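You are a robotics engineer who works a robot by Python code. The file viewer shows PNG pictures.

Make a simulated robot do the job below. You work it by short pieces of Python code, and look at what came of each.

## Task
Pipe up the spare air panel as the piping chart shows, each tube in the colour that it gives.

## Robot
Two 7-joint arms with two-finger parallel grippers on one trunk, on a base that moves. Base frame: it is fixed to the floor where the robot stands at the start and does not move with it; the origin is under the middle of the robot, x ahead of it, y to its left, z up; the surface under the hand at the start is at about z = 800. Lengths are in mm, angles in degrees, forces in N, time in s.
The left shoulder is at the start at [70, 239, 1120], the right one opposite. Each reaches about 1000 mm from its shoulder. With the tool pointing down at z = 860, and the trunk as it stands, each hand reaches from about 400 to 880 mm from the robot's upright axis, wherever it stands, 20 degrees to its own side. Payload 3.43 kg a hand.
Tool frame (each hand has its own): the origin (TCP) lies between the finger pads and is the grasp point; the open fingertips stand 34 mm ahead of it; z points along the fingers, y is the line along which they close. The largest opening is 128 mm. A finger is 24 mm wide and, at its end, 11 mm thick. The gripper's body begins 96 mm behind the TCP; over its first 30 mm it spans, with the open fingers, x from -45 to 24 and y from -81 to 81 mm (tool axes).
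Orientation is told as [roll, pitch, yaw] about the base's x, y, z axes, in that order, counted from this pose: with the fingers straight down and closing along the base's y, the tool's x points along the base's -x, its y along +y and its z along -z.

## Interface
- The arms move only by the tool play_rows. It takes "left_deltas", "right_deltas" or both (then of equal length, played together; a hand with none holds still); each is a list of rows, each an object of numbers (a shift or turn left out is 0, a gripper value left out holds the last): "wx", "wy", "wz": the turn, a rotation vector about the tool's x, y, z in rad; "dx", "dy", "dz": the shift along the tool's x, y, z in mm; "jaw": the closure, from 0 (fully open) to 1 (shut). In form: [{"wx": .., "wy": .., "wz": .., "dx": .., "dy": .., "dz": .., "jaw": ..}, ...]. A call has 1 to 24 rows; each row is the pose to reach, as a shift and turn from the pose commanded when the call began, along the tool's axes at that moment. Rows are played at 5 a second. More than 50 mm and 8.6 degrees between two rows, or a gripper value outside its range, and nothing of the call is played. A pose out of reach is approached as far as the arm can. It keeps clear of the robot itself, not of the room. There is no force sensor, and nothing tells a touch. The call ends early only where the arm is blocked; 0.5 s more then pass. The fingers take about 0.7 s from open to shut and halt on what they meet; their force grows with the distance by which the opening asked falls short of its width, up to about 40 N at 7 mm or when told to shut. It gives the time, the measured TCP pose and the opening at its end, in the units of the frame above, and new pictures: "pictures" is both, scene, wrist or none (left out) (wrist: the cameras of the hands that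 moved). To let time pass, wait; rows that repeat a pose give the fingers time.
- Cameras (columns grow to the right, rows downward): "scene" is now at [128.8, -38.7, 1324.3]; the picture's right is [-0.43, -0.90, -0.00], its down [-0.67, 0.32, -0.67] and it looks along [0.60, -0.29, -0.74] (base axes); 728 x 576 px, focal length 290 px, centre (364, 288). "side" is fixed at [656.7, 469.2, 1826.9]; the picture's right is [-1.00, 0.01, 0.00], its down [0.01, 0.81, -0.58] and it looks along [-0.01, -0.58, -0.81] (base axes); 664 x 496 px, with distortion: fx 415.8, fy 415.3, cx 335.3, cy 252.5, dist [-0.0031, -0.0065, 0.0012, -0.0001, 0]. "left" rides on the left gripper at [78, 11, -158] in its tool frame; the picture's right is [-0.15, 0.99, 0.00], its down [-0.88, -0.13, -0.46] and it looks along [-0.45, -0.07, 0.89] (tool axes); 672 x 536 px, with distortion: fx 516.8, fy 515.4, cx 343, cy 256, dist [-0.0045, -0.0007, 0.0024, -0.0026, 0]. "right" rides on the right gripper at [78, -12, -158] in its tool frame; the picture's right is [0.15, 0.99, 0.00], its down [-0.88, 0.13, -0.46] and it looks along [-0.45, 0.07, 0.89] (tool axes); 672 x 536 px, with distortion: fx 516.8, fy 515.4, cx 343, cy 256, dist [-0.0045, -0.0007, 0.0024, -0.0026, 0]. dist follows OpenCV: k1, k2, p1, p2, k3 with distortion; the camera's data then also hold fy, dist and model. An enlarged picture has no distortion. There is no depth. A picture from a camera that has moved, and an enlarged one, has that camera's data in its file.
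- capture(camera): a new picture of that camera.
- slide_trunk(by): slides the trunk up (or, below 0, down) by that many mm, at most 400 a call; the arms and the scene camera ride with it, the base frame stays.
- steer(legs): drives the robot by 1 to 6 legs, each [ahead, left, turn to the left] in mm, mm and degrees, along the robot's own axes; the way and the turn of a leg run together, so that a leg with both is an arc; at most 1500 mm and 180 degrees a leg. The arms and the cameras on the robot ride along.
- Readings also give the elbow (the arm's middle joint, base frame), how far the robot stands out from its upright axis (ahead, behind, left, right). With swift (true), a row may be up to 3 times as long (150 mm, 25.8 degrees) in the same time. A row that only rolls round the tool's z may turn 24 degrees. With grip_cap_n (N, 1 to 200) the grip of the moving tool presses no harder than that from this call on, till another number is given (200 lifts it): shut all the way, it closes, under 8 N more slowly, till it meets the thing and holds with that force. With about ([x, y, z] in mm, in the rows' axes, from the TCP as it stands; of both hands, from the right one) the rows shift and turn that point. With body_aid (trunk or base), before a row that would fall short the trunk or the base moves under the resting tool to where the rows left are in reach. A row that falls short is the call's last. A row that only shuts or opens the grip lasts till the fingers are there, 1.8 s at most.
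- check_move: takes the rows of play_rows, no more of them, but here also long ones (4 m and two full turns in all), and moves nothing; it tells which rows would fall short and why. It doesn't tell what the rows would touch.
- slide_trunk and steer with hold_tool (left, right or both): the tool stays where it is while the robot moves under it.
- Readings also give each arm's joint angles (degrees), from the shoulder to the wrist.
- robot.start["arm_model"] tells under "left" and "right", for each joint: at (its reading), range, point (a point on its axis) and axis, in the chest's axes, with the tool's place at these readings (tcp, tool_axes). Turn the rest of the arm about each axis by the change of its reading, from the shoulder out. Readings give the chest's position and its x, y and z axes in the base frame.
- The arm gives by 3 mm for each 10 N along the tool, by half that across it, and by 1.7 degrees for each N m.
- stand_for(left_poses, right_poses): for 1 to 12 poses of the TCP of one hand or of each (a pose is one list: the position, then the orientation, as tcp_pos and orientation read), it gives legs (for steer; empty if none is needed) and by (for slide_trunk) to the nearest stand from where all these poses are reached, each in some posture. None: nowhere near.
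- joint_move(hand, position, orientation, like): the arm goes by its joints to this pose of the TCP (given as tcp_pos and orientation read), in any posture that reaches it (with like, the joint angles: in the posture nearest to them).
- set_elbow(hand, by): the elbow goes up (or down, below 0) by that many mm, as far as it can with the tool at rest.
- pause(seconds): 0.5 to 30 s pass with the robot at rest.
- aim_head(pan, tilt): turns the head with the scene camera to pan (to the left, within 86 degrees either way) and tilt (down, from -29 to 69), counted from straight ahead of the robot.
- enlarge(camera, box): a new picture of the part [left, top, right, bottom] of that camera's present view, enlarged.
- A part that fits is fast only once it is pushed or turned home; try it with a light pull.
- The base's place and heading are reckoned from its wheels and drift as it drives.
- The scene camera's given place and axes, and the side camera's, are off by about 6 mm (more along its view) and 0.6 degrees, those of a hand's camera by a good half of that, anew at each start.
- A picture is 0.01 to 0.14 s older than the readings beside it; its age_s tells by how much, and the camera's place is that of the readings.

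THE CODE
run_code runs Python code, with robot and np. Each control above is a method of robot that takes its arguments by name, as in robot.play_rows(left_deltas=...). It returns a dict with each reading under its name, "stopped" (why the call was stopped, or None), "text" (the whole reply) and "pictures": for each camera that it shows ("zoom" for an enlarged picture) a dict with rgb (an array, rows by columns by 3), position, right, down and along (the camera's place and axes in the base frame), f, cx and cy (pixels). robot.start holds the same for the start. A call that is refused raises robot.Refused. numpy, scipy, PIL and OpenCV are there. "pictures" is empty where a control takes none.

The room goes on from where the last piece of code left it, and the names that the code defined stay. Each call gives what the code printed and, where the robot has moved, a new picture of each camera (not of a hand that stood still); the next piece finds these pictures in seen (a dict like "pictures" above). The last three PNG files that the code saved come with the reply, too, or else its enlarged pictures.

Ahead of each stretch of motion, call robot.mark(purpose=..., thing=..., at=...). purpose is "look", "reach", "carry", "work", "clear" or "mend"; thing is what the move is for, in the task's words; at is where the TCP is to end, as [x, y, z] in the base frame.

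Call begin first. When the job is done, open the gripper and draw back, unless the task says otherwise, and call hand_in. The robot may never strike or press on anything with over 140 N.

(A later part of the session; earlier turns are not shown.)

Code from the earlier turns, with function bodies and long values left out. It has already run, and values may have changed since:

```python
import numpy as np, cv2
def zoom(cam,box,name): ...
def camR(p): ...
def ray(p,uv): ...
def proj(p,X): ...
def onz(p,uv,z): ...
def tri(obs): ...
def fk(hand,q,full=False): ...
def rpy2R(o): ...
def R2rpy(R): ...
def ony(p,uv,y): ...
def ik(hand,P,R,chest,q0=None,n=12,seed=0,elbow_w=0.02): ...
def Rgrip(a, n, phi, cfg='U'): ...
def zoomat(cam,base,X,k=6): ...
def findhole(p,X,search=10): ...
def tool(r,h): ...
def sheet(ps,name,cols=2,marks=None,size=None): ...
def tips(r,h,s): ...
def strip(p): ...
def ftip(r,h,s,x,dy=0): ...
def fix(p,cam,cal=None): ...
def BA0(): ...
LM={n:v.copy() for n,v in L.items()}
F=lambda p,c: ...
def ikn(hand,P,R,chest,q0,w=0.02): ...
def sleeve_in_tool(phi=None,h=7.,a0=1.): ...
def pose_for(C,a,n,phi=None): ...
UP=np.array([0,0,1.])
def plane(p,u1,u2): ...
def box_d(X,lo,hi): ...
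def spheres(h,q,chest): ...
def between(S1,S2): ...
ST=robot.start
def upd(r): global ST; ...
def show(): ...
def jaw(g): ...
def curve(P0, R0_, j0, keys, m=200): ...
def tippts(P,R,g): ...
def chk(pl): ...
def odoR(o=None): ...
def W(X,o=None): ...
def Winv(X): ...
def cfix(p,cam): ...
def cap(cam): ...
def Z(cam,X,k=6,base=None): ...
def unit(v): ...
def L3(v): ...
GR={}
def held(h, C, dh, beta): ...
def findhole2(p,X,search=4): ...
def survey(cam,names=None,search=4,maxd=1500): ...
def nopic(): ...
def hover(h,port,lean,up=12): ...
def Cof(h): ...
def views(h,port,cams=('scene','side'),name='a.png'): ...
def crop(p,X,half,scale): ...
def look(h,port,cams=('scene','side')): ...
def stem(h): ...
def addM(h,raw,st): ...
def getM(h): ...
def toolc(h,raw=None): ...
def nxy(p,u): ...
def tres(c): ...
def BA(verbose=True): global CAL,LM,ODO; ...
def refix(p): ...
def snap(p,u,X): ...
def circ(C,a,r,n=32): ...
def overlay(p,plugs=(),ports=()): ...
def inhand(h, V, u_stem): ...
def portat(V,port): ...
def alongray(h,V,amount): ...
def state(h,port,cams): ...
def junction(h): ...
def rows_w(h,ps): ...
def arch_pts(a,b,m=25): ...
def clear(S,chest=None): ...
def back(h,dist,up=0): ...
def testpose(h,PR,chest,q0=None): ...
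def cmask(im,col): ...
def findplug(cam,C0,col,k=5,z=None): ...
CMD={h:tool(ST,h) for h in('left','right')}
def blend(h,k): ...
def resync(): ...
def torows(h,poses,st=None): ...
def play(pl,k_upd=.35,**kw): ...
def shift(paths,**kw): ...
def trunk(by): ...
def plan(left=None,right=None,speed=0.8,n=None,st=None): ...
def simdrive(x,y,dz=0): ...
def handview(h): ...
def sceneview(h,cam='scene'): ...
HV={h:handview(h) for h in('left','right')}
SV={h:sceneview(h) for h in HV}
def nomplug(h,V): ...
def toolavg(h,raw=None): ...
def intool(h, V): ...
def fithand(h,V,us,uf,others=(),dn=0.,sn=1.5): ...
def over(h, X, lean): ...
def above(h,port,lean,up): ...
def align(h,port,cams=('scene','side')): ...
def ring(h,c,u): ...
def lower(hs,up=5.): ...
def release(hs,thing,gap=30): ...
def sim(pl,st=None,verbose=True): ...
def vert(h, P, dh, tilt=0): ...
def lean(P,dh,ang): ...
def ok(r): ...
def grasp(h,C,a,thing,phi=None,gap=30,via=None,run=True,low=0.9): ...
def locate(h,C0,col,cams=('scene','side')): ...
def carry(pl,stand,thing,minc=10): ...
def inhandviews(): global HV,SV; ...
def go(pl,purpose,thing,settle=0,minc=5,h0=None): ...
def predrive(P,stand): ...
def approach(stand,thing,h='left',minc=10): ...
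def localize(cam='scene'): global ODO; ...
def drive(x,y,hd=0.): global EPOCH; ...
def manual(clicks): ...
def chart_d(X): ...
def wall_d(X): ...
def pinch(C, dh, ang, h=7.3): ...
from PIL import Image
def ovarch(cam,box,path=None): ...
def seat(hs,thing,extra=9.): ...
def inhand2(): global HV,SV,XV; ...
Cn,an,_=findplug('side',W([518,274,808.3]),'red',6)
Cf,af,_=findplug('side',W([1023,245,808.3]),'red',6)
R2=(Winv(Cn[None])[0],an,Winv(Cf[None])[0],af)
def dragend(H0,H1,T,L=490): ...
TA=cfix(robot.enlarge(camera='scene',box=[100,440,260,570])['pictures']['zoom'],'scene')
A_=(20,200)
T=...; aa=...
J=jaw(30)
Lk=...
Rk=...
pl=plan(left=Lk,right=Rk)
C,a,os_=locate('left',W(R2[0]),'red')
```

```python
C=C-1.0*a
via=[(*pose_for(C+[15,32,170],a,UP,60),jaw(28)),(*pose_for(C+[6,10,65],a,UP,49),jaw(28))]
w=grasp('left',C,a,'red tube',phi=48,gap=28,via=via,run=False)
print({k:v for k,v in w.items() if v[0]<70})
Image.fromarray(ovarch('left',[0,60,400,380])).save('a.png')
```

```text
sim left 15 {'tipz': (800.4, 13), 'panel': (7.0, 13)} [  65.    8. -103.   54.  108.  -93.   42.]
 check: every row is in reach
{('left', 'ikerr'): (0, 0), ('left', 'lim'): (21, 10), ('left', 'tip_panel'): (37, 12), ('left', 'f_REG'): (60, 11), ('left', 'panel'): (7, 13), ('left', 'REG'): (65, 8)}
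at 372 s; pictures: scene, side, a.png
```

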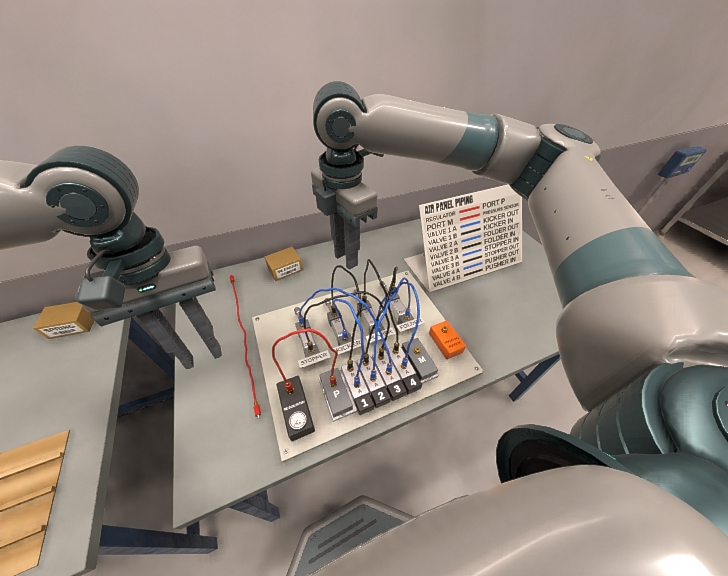

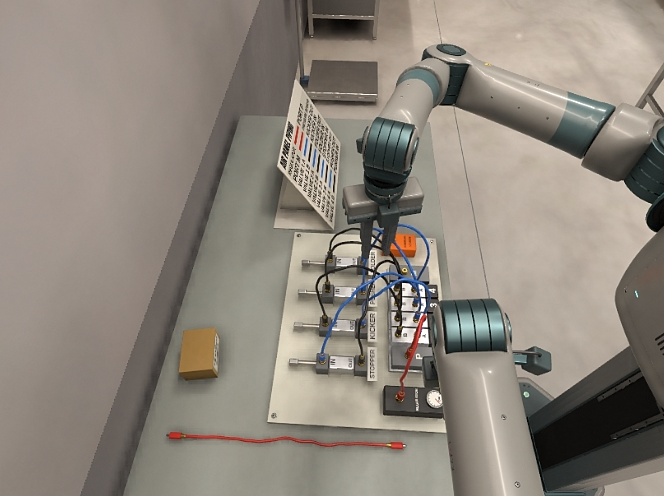

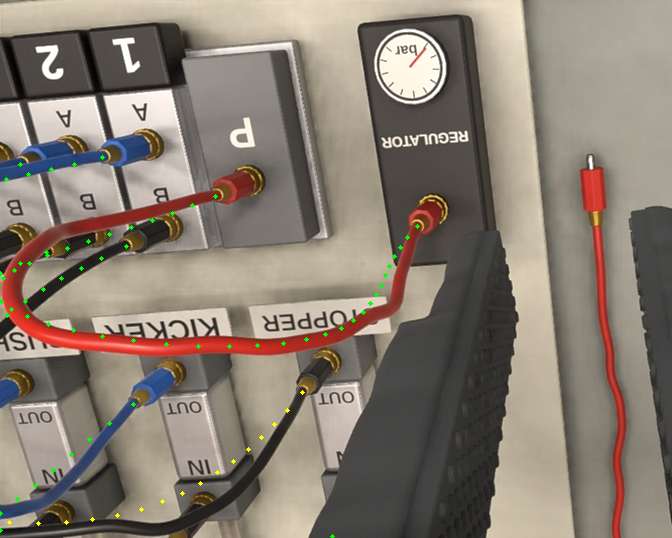

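```python
grasp('left',C,a,'red tube',phi=48,gap=28,via=via); CL,aL=C,a
pl=plan(left=[(*held('left',C+[-6,8,26],a,12),None),(*held('left',[432,330,885],(-1,.3),34),None)]); go(pl,'carry','red tube'); show()
print(simdrive(-170,410))
```

```text
sim left 15 {'tipz': (800.4, 13), 'panel': (7.0, 13)} [  65.    8. -103.   54.  108.  -93.   42.]
 check: every row is in reach
  left err [ 0.66 -4.11  1.5 ] 0.14 gap 28.5
  gap 13.3
  in tool: along 0.6 normal -0.87 side 3.28
 sim left 7 {'tipz': (807.1, 0), 'panel': (19.0, 0), 'REG': (21.0, 3)} [  72.   33. -105.  121.   71.  -79.   75.]
 check: every row is in reach
  left err [-1.99 -3.49  4.6 ] 0.16 gap 13.2
left [427.7 327.2 919.7] [  0.1   7.9 -16.6] gap 13.2 q [  75.   33. -109.  123.   72.  -76.   78.] elb [ 460.  640. 1256.]
right [ 569.   -13.6 1190.8] [ -0.1   0.1 100.8] gap 29.4 q [  88.   42.  -77.  113.   93. -102.  -31.] elb [ 416. -311. 1361.]
base [25.0, 203.7, -1.6] chest [26.1, 201.4, 1362.0] t 377.7
 drive {('right', 'REG'): 54}
54
at 378 s; pictures: scene, right, left, side
```

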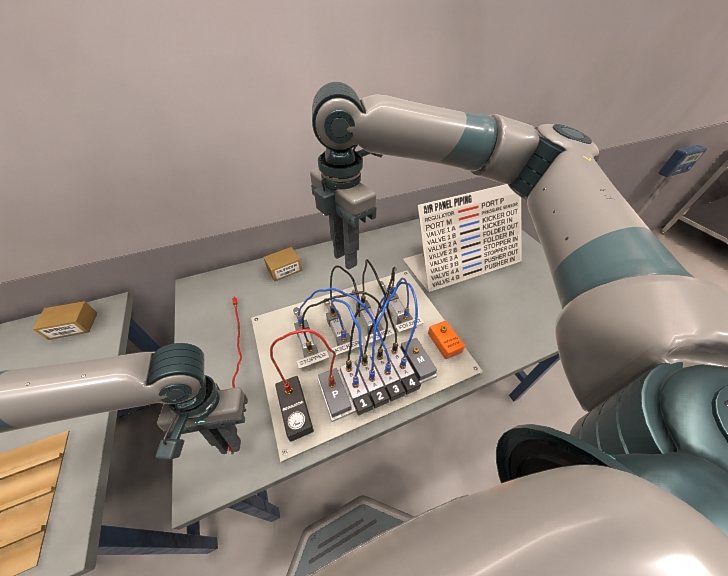

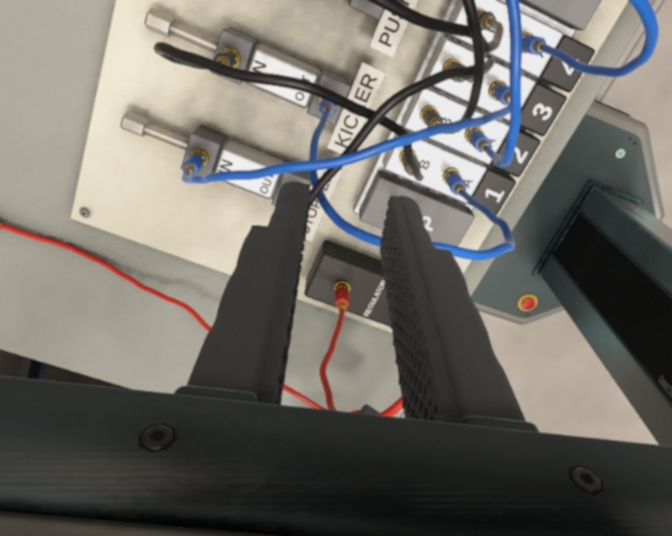

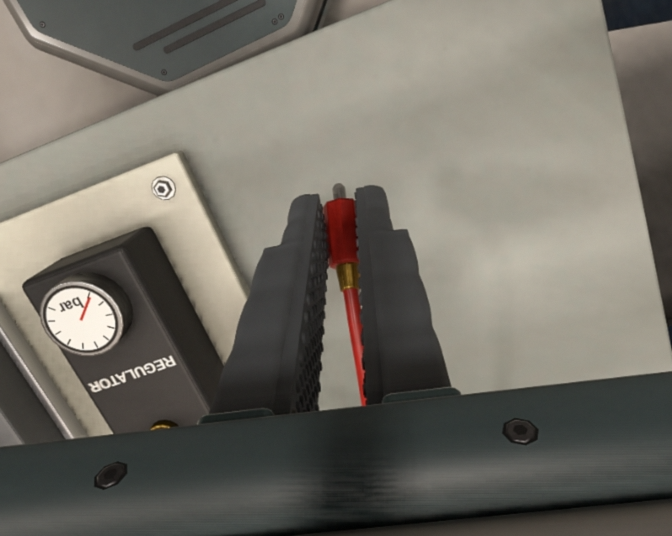

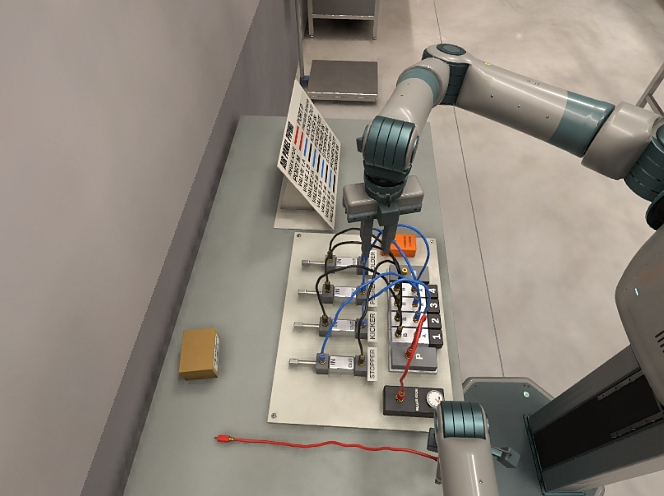

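```python
st=(-170,410); b=np.array(ST['robot x, y, heading'][:2])
robot.mark(purpose='carry',thing='red tube',at=L3(CMD['left'][0]+[st[0]-b[0],st[1]-b[1],0])); drive(*st); localize(); show()
C,a,os_=locate('scene',np.array([670,325,808.3]),'red',('side',)); sheet(os_,'a.png',3); print(C,a)
```

```text
base [-187.7, 414.6, 0.7]
 odo [-7.16  6.39  0.02] n 2 res max 0.14
left [215.9 549.4 917.9] [  0.2   7.9 -14.6] gap 13.2 q [  75.   33. -109.  123.   72.  -76.   78.] elb [ 239.  864. 1257.]
right [ 366.9  213.5 1190.2] [ -0.1   0.1 102.7] gap 29.4 q [  88.   42.  -77.  113.   93. -102.  -31.] elb [ 223.  -89. 1362.]
base [-187.7, 414.6, 0.7] chest [-181.5, 411.1, 1360.7] t 380.7
  scene plug [652.24 341.63 808.3 ] a [ 0.86 -0.52  0.  ] d 19.4 area 335 off [-17.76  16.63   0.  ]
  side plug [650.18 344.1  808.3 ] a [ 0.86 -0.52  0.  ] d 18.1 area 546 off [-2.06  2.47  0.  ]
[651.21 342.87 808.3 ] [ 0.86 -0.52  0.  ]
at 381 s; pictures: scene, right, left, side, a.png
```

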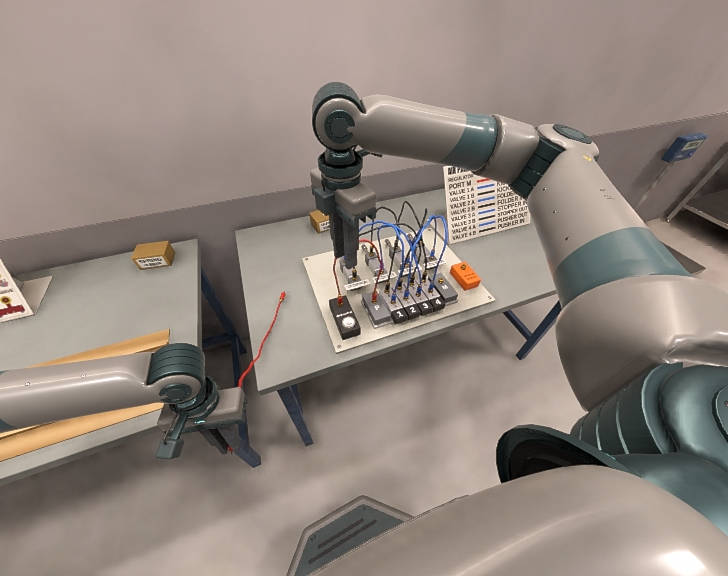

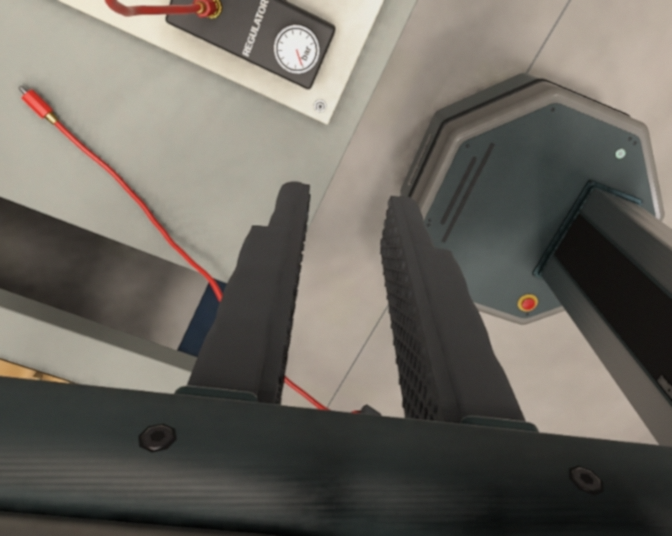

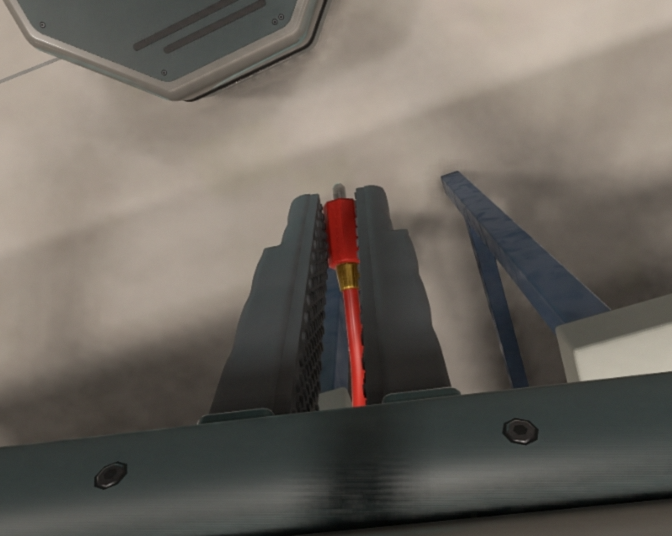

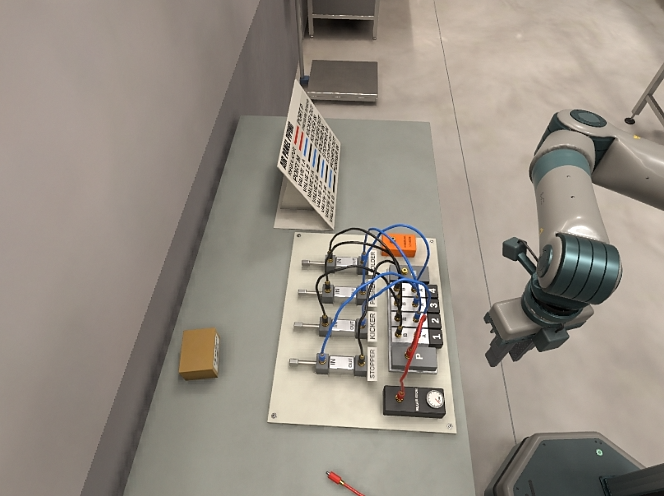

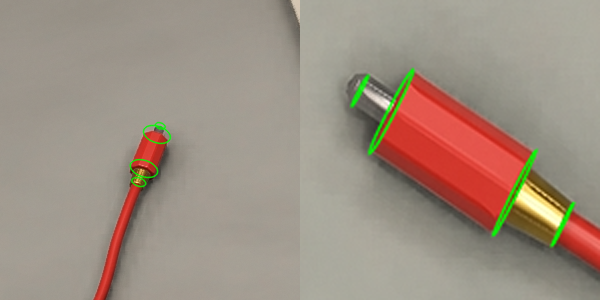

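```python
C1,a1,o1=findplug('right',C,'red',6); C2,a2,o2=findplug('side',C,'red',6)
C=(C1+C2)/2; a=unit(a1+a2); print(C,a)
PV=[crop(Z('right',C),C,200,1),crop(Z('scene',C),C,50,4)]
sheet([overlay(p,[(C,a)]) for p in PV],'a.png',2)
C=C-1.0*a
via=[(*vert('right',[480,330,1130],(.6,-1),10),jaw(30)),(*pose_for(C+[-25,15,150],a,UP,60),jaw(30)),(*pose_for(C+UP*62,a,UP,46),jaw(30))]
w=grasp('right',C,a,'red tube',phi=42,via=via,run=False); print({k:v for k,v in w.items() if v[0]<90})
```

```text
right plug [651.   341.86 808.3 ] a [ 0.86 -0.51  0.  ] d 18.5 area 630 off [-0.21 -1.01  0.  ]
  side plug [650.24 344.13 808.3 ] a [ 0.85 -0.53  0.  ] d 18.0 area 544 off [-0.97  1.26  0.  ]
[650.62 343.   808.3 ] [ 0.85 -0.52  0.  ]
 sim right 21 {'tipz': (800.4, 19)} [  63.   -8. -112.   31.   34.  -60.  -74.]
 check: every row is in reach
{('right', 'ikerr'): (0, 0), ('right', 'lim'): (14, 0), ('right', 'table'): (59, 19)}
at 381 s; pictures: scene, side, a.png
```

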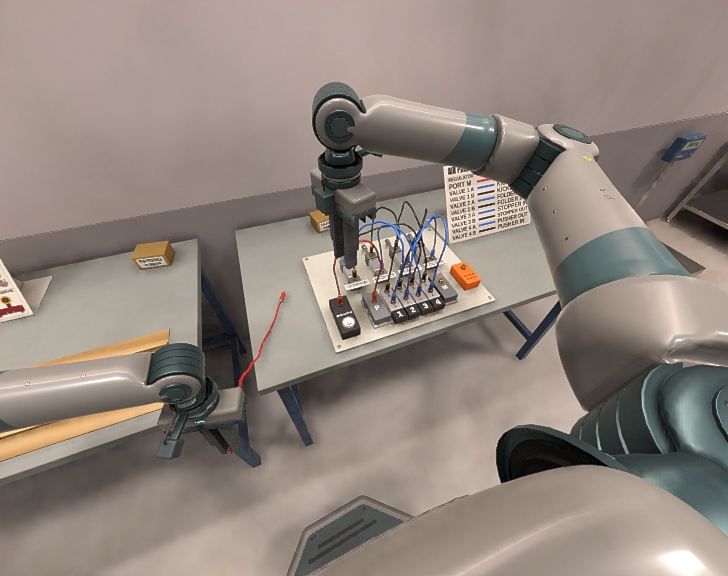

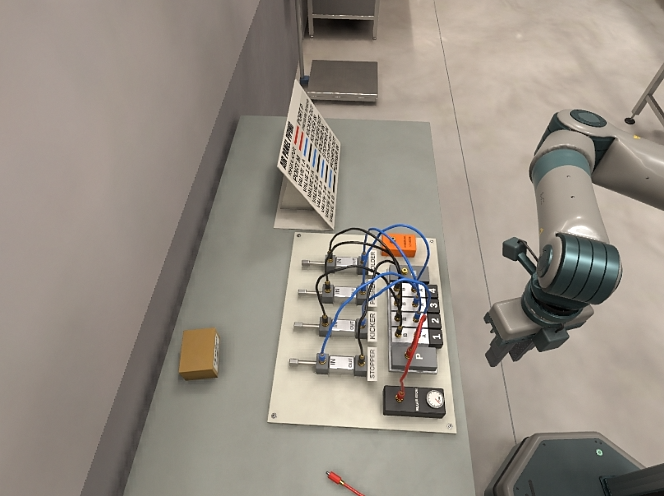

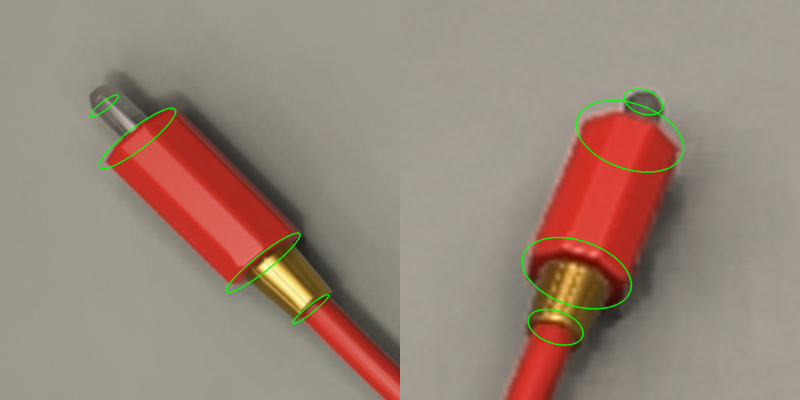

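```python
grasp('right',C,a,'red tube',phi=42,via=via); CR,aR=C,a; show()
WS=(-135,-225)
PL=predrive(W([425,-160,1175]),WS); PR=predrive(W([480,-310,1175]),WS); print(PL,PR)
cl=Cof('left')
Lk=[(*held('left',cl+[12,-4,16],(-1,.3),37),None),(*held('left',cl+[55,-10,85],(-1,.3),48),None),(*held('left',[330,510,1090],(-1,.2),62),None),(*held('left',PL,(-1,.1),74),None)]
Rk=[(*held('right',CR+[-12,7,28],aR,14),None),(*held('right',CR+[-80,30,125],(.6,-1),42),None),(*held('right',[490,365,1085],(.2,-1),66),None),(*held('right',PR,(0,-1),88),None)]
pl=plan(left=Lk,right=Rk); w=sim(pl); r=chk(pl); print({k:v for k,v in w.items() if v[0]<70})
print([int(np.linalg.norm(l[0]-r_[0])) for l,r_ in zip(pl['left'],pl['right'])])
```

```text
sim right 21 {'tipz': (800.4, 19)} [  63.   -8. -112.   31.   34.  -60.  -74.]
 check: every row is in reach
  right err [0.5  0.09 0.03] 0.1 gap 29.7
  gap 13.4
  in tool: along -0.18 normal 1.18 side 1.15
left [216.  551.8 918.6] [  0.1   7.8 -14.7] gap 13.2 q [  75.   33. -109.  122.   72.  -76.   78.] elb [ 241.  860. 1258.]
right [634.4 354.  831.7] [  0.1  48.1 148.7] gap 13.4 q [  64.   -8. -113.   32.   35.  -60.  -72.] elb [ 256.  262. 1166.]
base [-187.7, 414.5, 0.7] chest [-182.5, 412.9, 1363.2] t 385.6
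[ 365.18  485.84 1175.  ] [ 420.24  335.86 1175.  ]
 sim left 18 {} [ 99.  29. -94. 134.  65. -90. 100.]
 sim right 18 {'tipz': (805.7, 0)} [ 70.  41. -59. 102. 101. -76. -33.]
 check: every row is in reach
{('left', 'ikerr'): (0, 0), ('left', 'lim'): (10, 12), ('right', 'ikerr'): (0, 0), ('right', 'lim'): (15, 0)}
[466, 459, 449, 436, 422, 406, 388, 369, 350, 328, 302, 276, 252, 231, 214, 201, 194, 191]
at 386 s; pictures: scene, right, side
```

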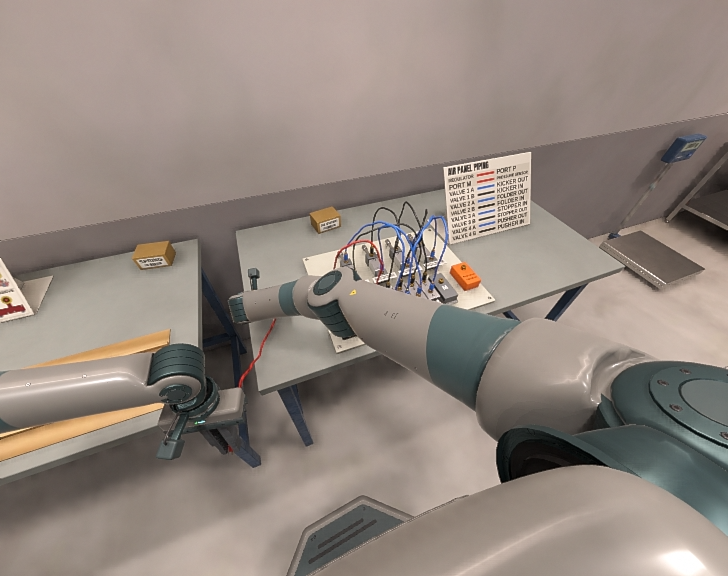

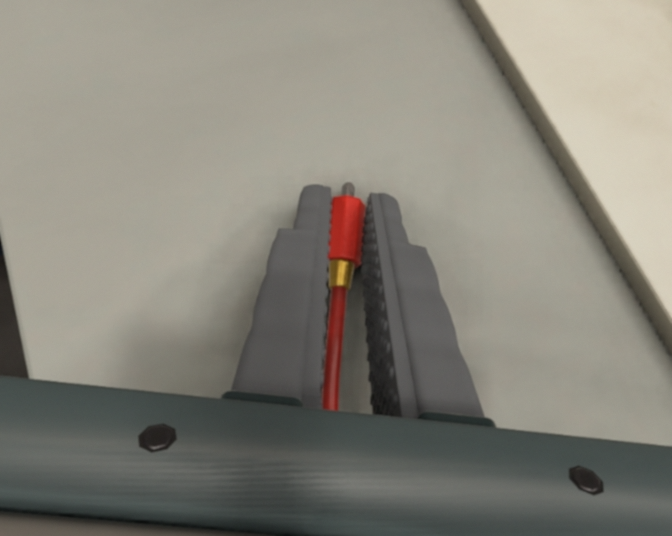

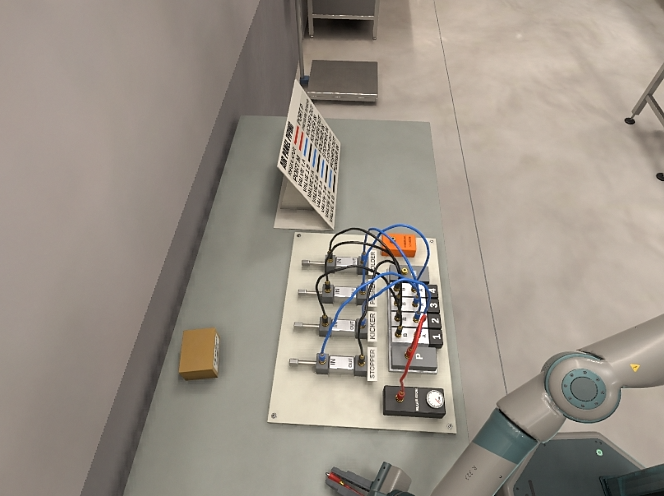

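```python
carry(pl,WS,'red tube to port M and the pressure sensor'); show(); inhand2()
```

```text
sim left 18 {} [ 99.  29. -94. 134.  65. -90. 100.]
 sim right 18 {'tipz': (805.7, 0)} [ 70.  41. -59. 102. 101. -76. -33.]
 check: every row is in reach
  left err [-0.1  -3.05  2.09] 0.13 gap 13.2
  right err [ 0.46 -1.14  1.71] 0.3 gap 13.4
 drive {}
 base [-138.4, -226.9, 0.5]
 odo [-7.26 -7.11 -0.03] n 2 res max 0.03
left [ 392.8 -157.8 1197.3] [  0.2 -32.1  -6. ] gap 13.2 q [ 99.  28. -94. 134.  65. -91. 100.] elb [ 317.  186. 1422.]
right [ 471.5 -333.7 1194.1] [  0.  -39.8  89.7] gap 13.4 q [ 71.  41. -59. 103. 100. -76. -32.] elb [ 261. -727. 1268.]
base [-138.4, -226.9, 0.5] chest [-132.8, -232.5, 1363.5] t 394.7
at 395 s; pictures: scene, right, left, side, a.png
```

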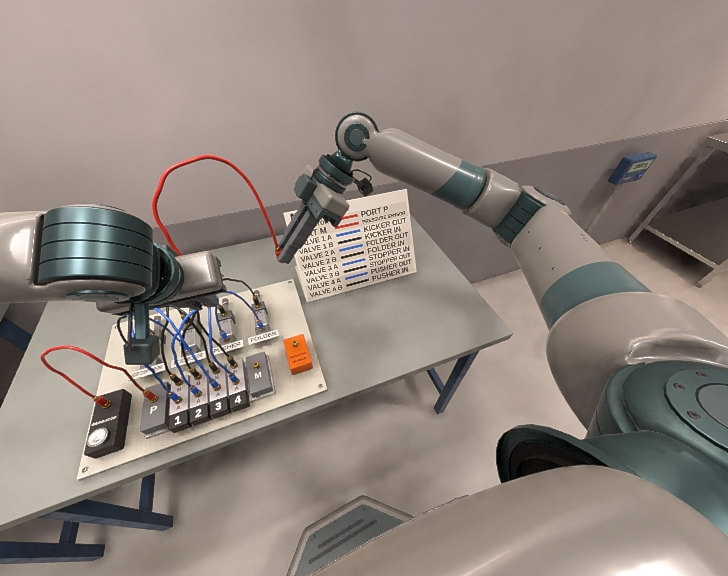

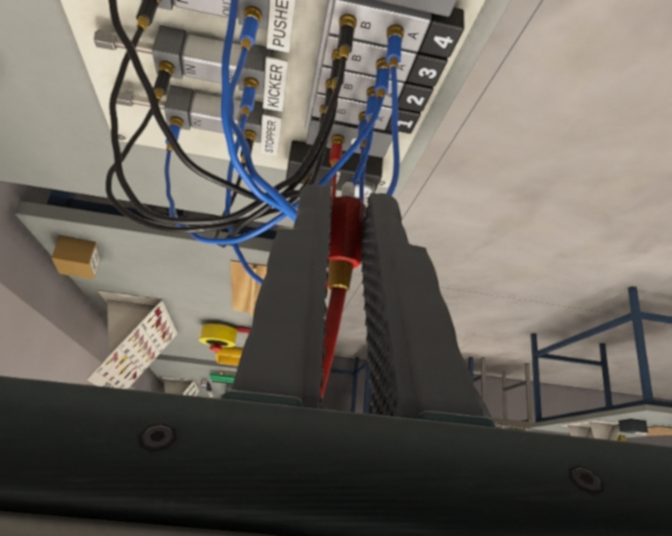

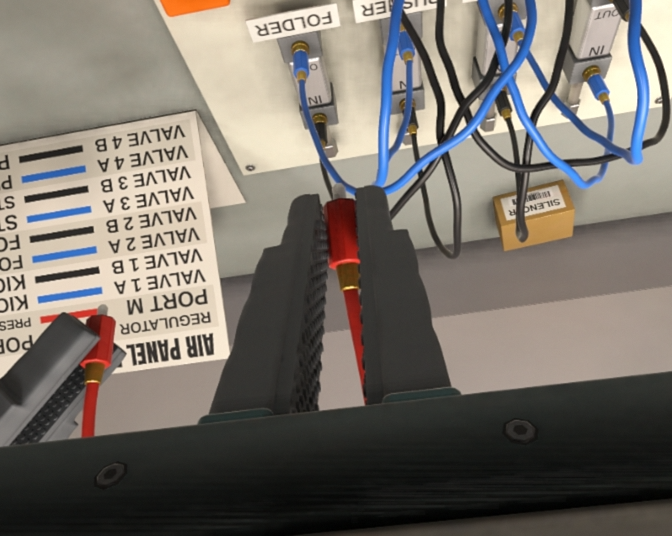

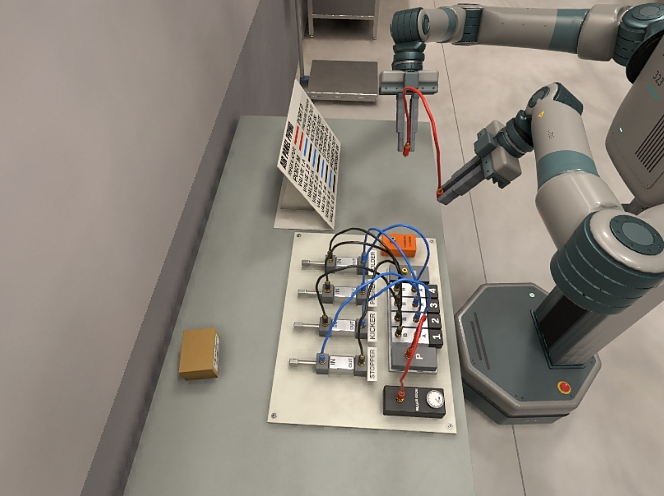

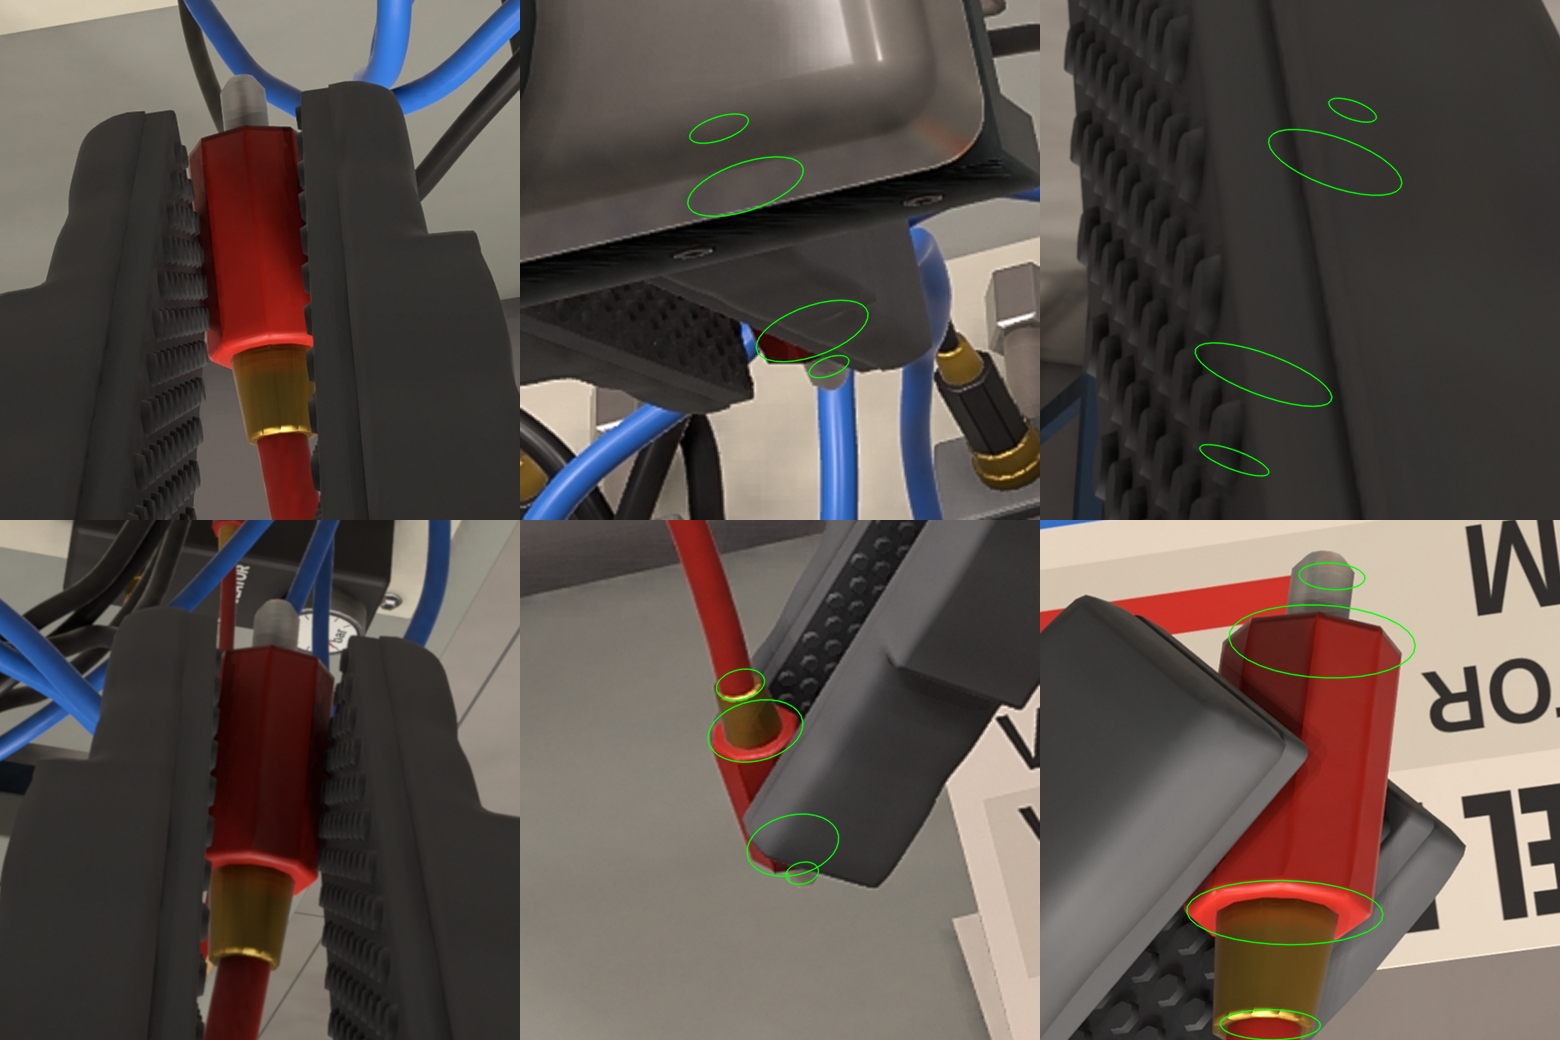

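```python
fithand('left',HV['left'],(243,95),(281,438),[(SV['left'],(306,372),None)],dn=-.5,sn=1.2)
fithand('right',HV['right'],(276,100),(243,441),[(SV['right'],(282,348),(218,165)),(XV['right'],(282,58),(226,509))],dn=1.,sn=1.2)
lL,lR=(-1,-.08),(.1,-1)
X=W(LM['M']); XR=W(LM['SENSOR'])
Lk=[(*held('left',X+[-40,-18,240],lL,76),None),(*held('left',X+[-28,-20,140],lL,83),None),(*over('left',X+[-5,-4,48],lL),None),(*above('left','M',lL,12),None)]
Rk=[(*over('right',XR+[0,-42,228],lR),None),(*over('right',XR+[0,-28,130],lR),None),(*over('right',XR+[0,-5,48],lR),None),(*above('right','SENSOR',lR,12),None)]
pl=plan(left=Lk,right=Rk,speed=.55); w=sim(pl); r=chk(pl); print(X,XR,{k:v for k,v in w.items() if v[0]<70})
pth=[P+R@GR[h]['stem'] for h in pl for P,R,J in pl[h]]
Image.fromarray(ovarch('scene',[150,260,330,430],pth)).save('b.png'); Image.fromarray(ovarch('side',[320,190,460,350],pth)).save('a.png'); Image.fromarray(ovarch('left',[250,0,560,260],pth)).save('c.png')
```

```text
left along,side,normal [ 1.19  0.16 -0.03] yaw,pitch [0.39 0.71] pose off [0.34 0.3  0.42] res 0.5
right along,side,normal [ 0.55 -0.02  0.8 ] yaw,pitch [-0.51  1.09] pose off [-0.78  1.23  1.08] res 1.4
 sim left 14 {'tip_panel': (15.0, 13), 'f_4A': (29.0, 13)} [  71.   17. -121.  115.   12.  -92.  123.]
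 sim right 14 {'tip_panel': (16.0, 13)} [ 49.  33. -65.  83.  95. -62. -63.]
 check: every row is in reach
[ 447.23 -172.29  863.95] [ 469.03 -284.36  863.99] {('left', 'ikerr'): (0, 0), ('left', 'lim'): (10, 0), ('left', 'tip_panel'): (15, 13), ('left', 'f_4B'): (38, 13), ('left', 'f_4A'): (29, 13), ('left', '4A'): (51, 13), ('right', 'ikerr'): (0, 0), ('right', 'lim'): (38, 0), ('right', 'tip_panel'): (16, 13)}
at 395 s; pictures: scene, side, b.png, a.png, c.png
```

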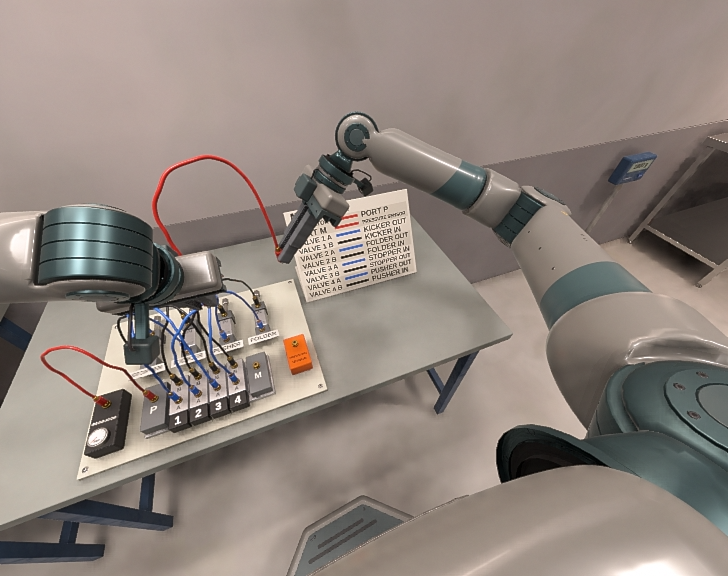

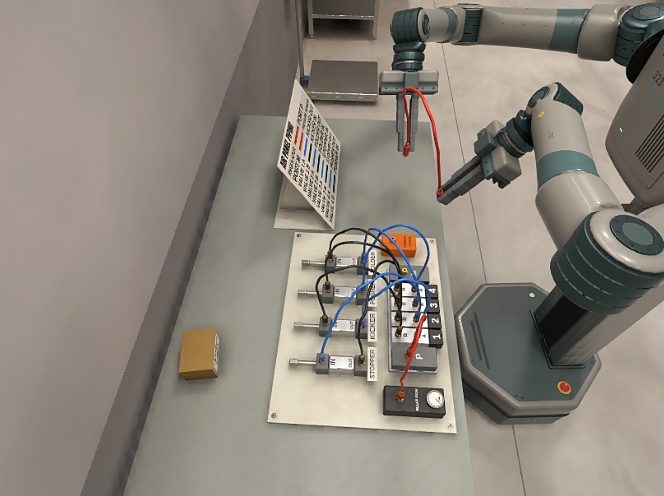

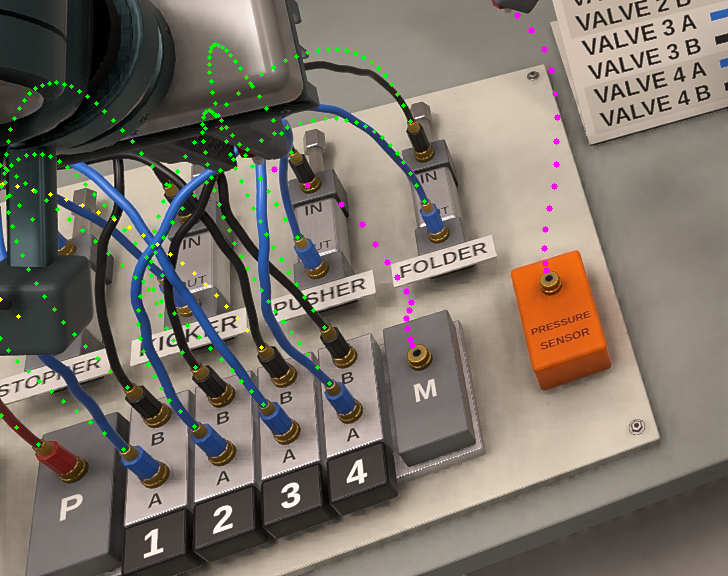

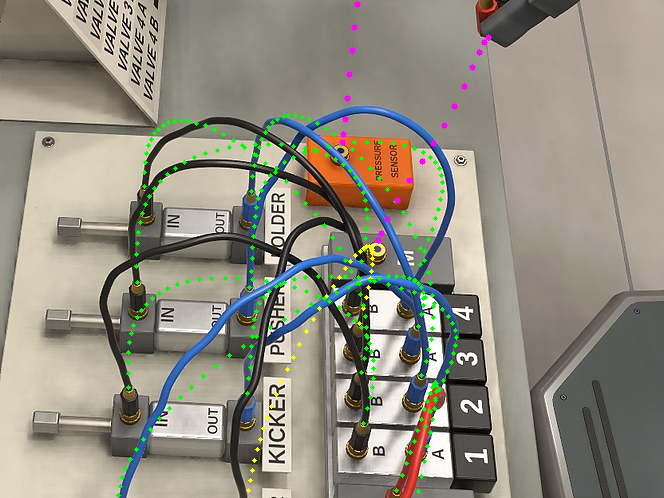

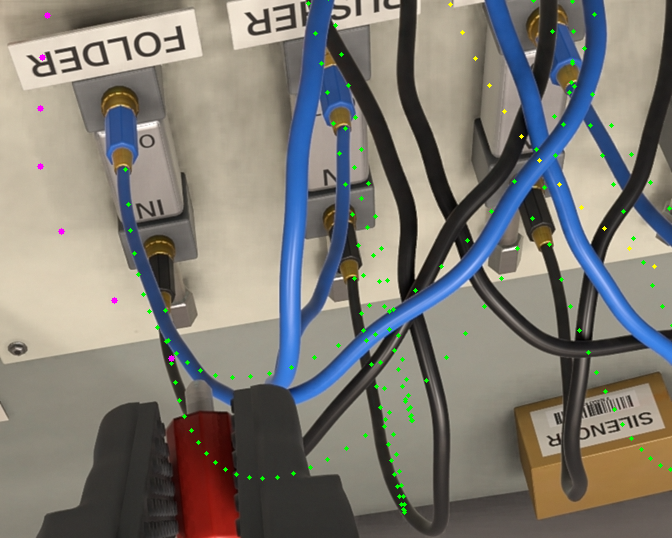

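```python
lL=(-1,-.14)
Lk=[(*held('left',X+[-42,-26,240],lL,76),None),(*held('left',X+[-28,-27,140],lL,83),None),(*over('left',X+[-5,-5,48],lL),None),(*above('left','M',lL,12),None)]
pl=plan(left=Lk,right=Rk,speed=.55)
go(pl,'carry','red tube to port M and the pressure sensor',settle=1)
sheet(align('left','M')+align('right','SENSOR'),'a.png',3); show()
```

```text
sim left 15 {'tip_panel': (15.0, 13), 'f_4A': (29.0, 13)} [  71.   15. -121.  114.   15.  -94.  126.]
 sim right 15 {'tip_panel': (16.0, 13)} [ 49.  33. -65.  83.  95. -62. -63.]
 check: every row is in reach
  left err [-3.07  1.12  0.56] 0.14 gap 13.2
  right err [-1.38 -1.65  2.98] 0.32 gap 13.4
left port-stem [  2.43  -0.77 -12.85] tilt [ 0.05 -0.12] seen-vs-reading [0.22 0.17 0.51] port-cmd [  1.07  -0.37 -12.19]
    scene ring at [147. 124.]
    side ring at [247. 105.]
right port-stem [  1.17   1.79 -15.46] tilt [0.09 0.14] seen-vs-reading [ 0.08 -0.3  -0.51] port-cmd [  0.51   0.56 -13.06]
    scene ring at [184.  94.]
    side ring at [231.  76.]
left [ 417.9 -174.9  911.9] [ -0.8 -48.7   8.6] gap 13.2 q [  74.   14. -124.  115.   16.  -94.  129.] elb [ 328.   88. 1230.]
right [ 470.2 -310.1  917. ] [  0.6 -43.2  95.6] gap 13.4 q [ 48.  34. -64.  84.  94. -63. -62.] elb [ 221. -683. 1126.]
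base [-138.4, -226.9, 0.6] chest [-132.8, -232.0, 1363.3] t 399.0
at 399 s; pictures: scene, right, left, side, a.png
```

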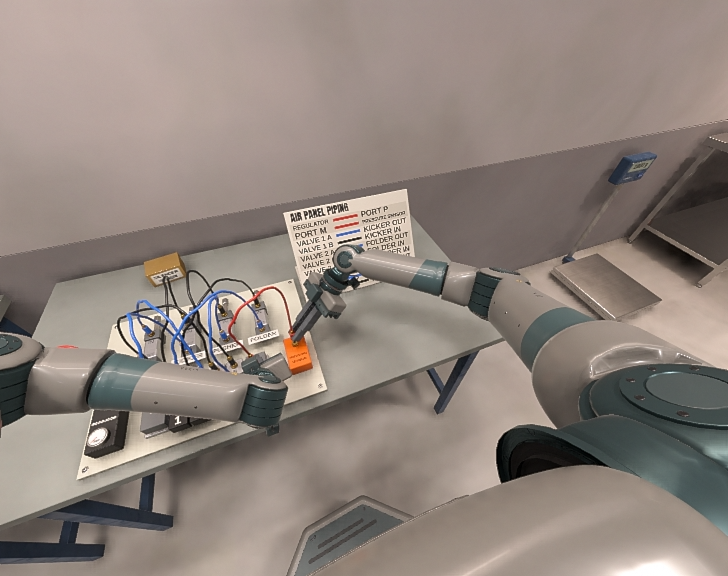

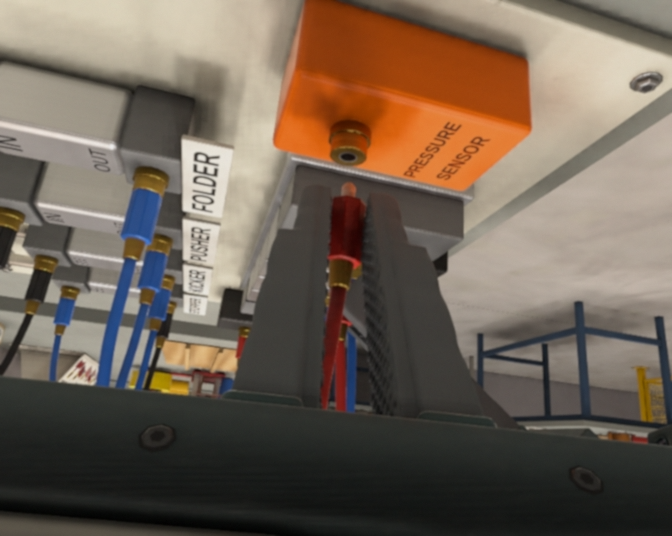

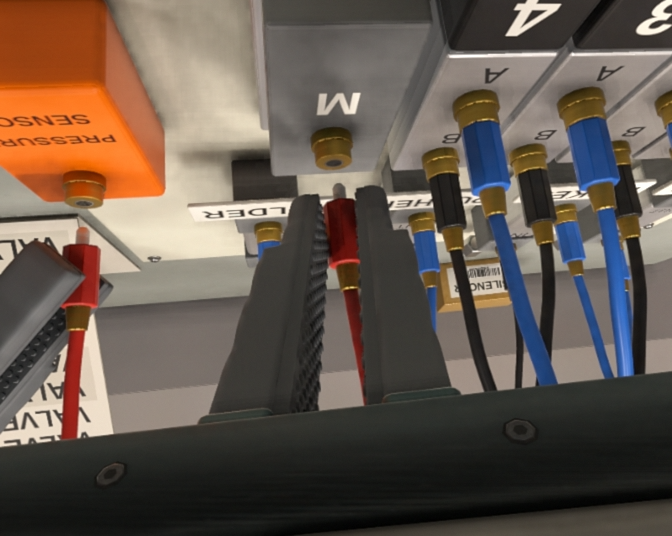

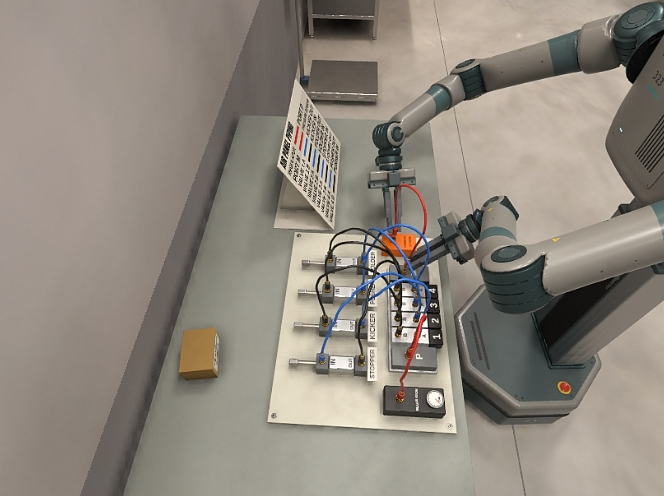

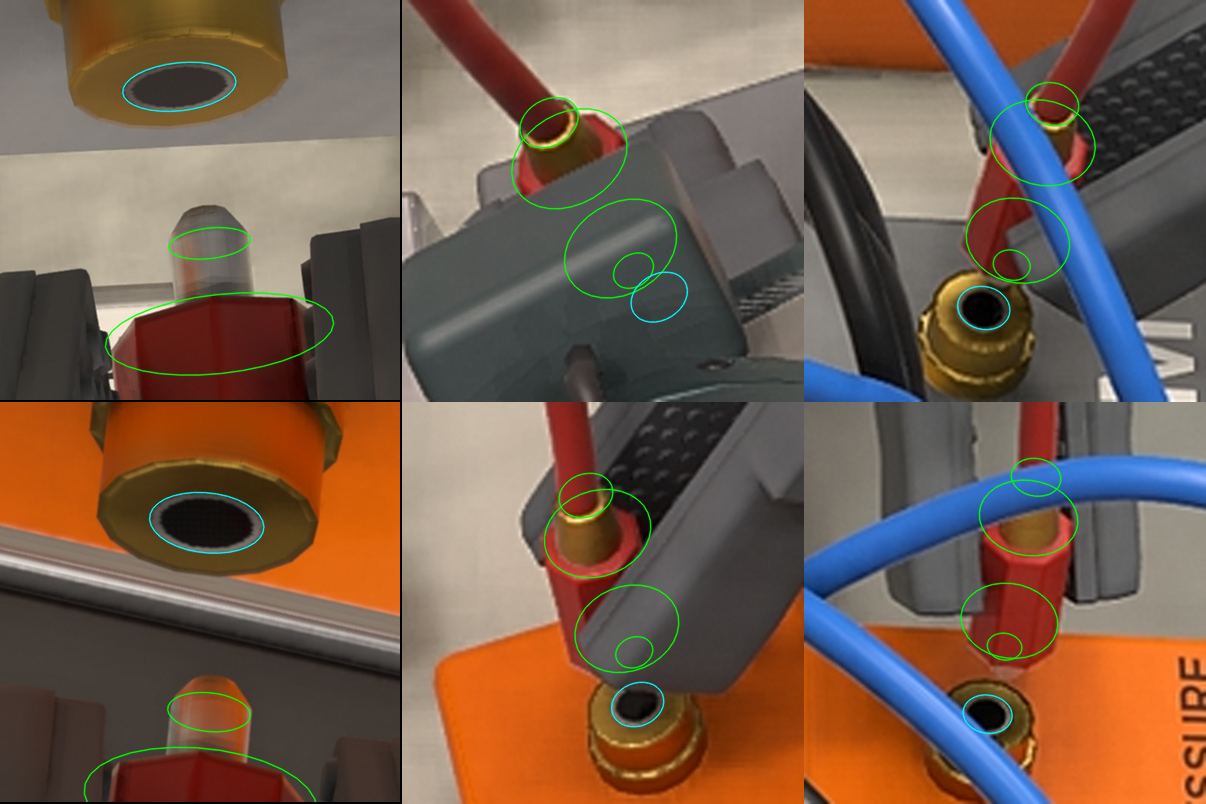

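```python
ring('left','side',(247,106)); ring('right','scene',(179,101))
lower(['left','right'],up=5.5)
sheet(align('left','M')+align('right','SENSOR'),'a.png',3)
```

```text
left along ray 0.09 res [-0.03 -0.11] port-stem [  2.35  -0.77 -12.82]
right along ray 1.16 res [-0.12 -0.19] port-stem [  1.35   0.78 -14.93]
 lower left [ 1.68 -0.57 -6.99]
 lower right [ 0.99  0.32 -8.31]
left port-stem [-0.41 -0.16 -5.85] tilt [ 0.04 -0.13] seen-vs-reading [-0.07  0.81 -0.04] port-cmd [-0.67  0.2  -5.18]
    scene ring at [162. 130.]
    side ring at [221. 129.]
right port-stem [ 0.95 -1.79 -4.31] tilt [0.13 0.11] seen-vs-reading [ 0.17 -0.07 -0.18] port-cmd [-0.36 -0.47 -4.38]
    scene ring at [173. 144.]
    side ring at [224. 139.]
at 401 s; pictures: scene, right, left, side, a.png
```

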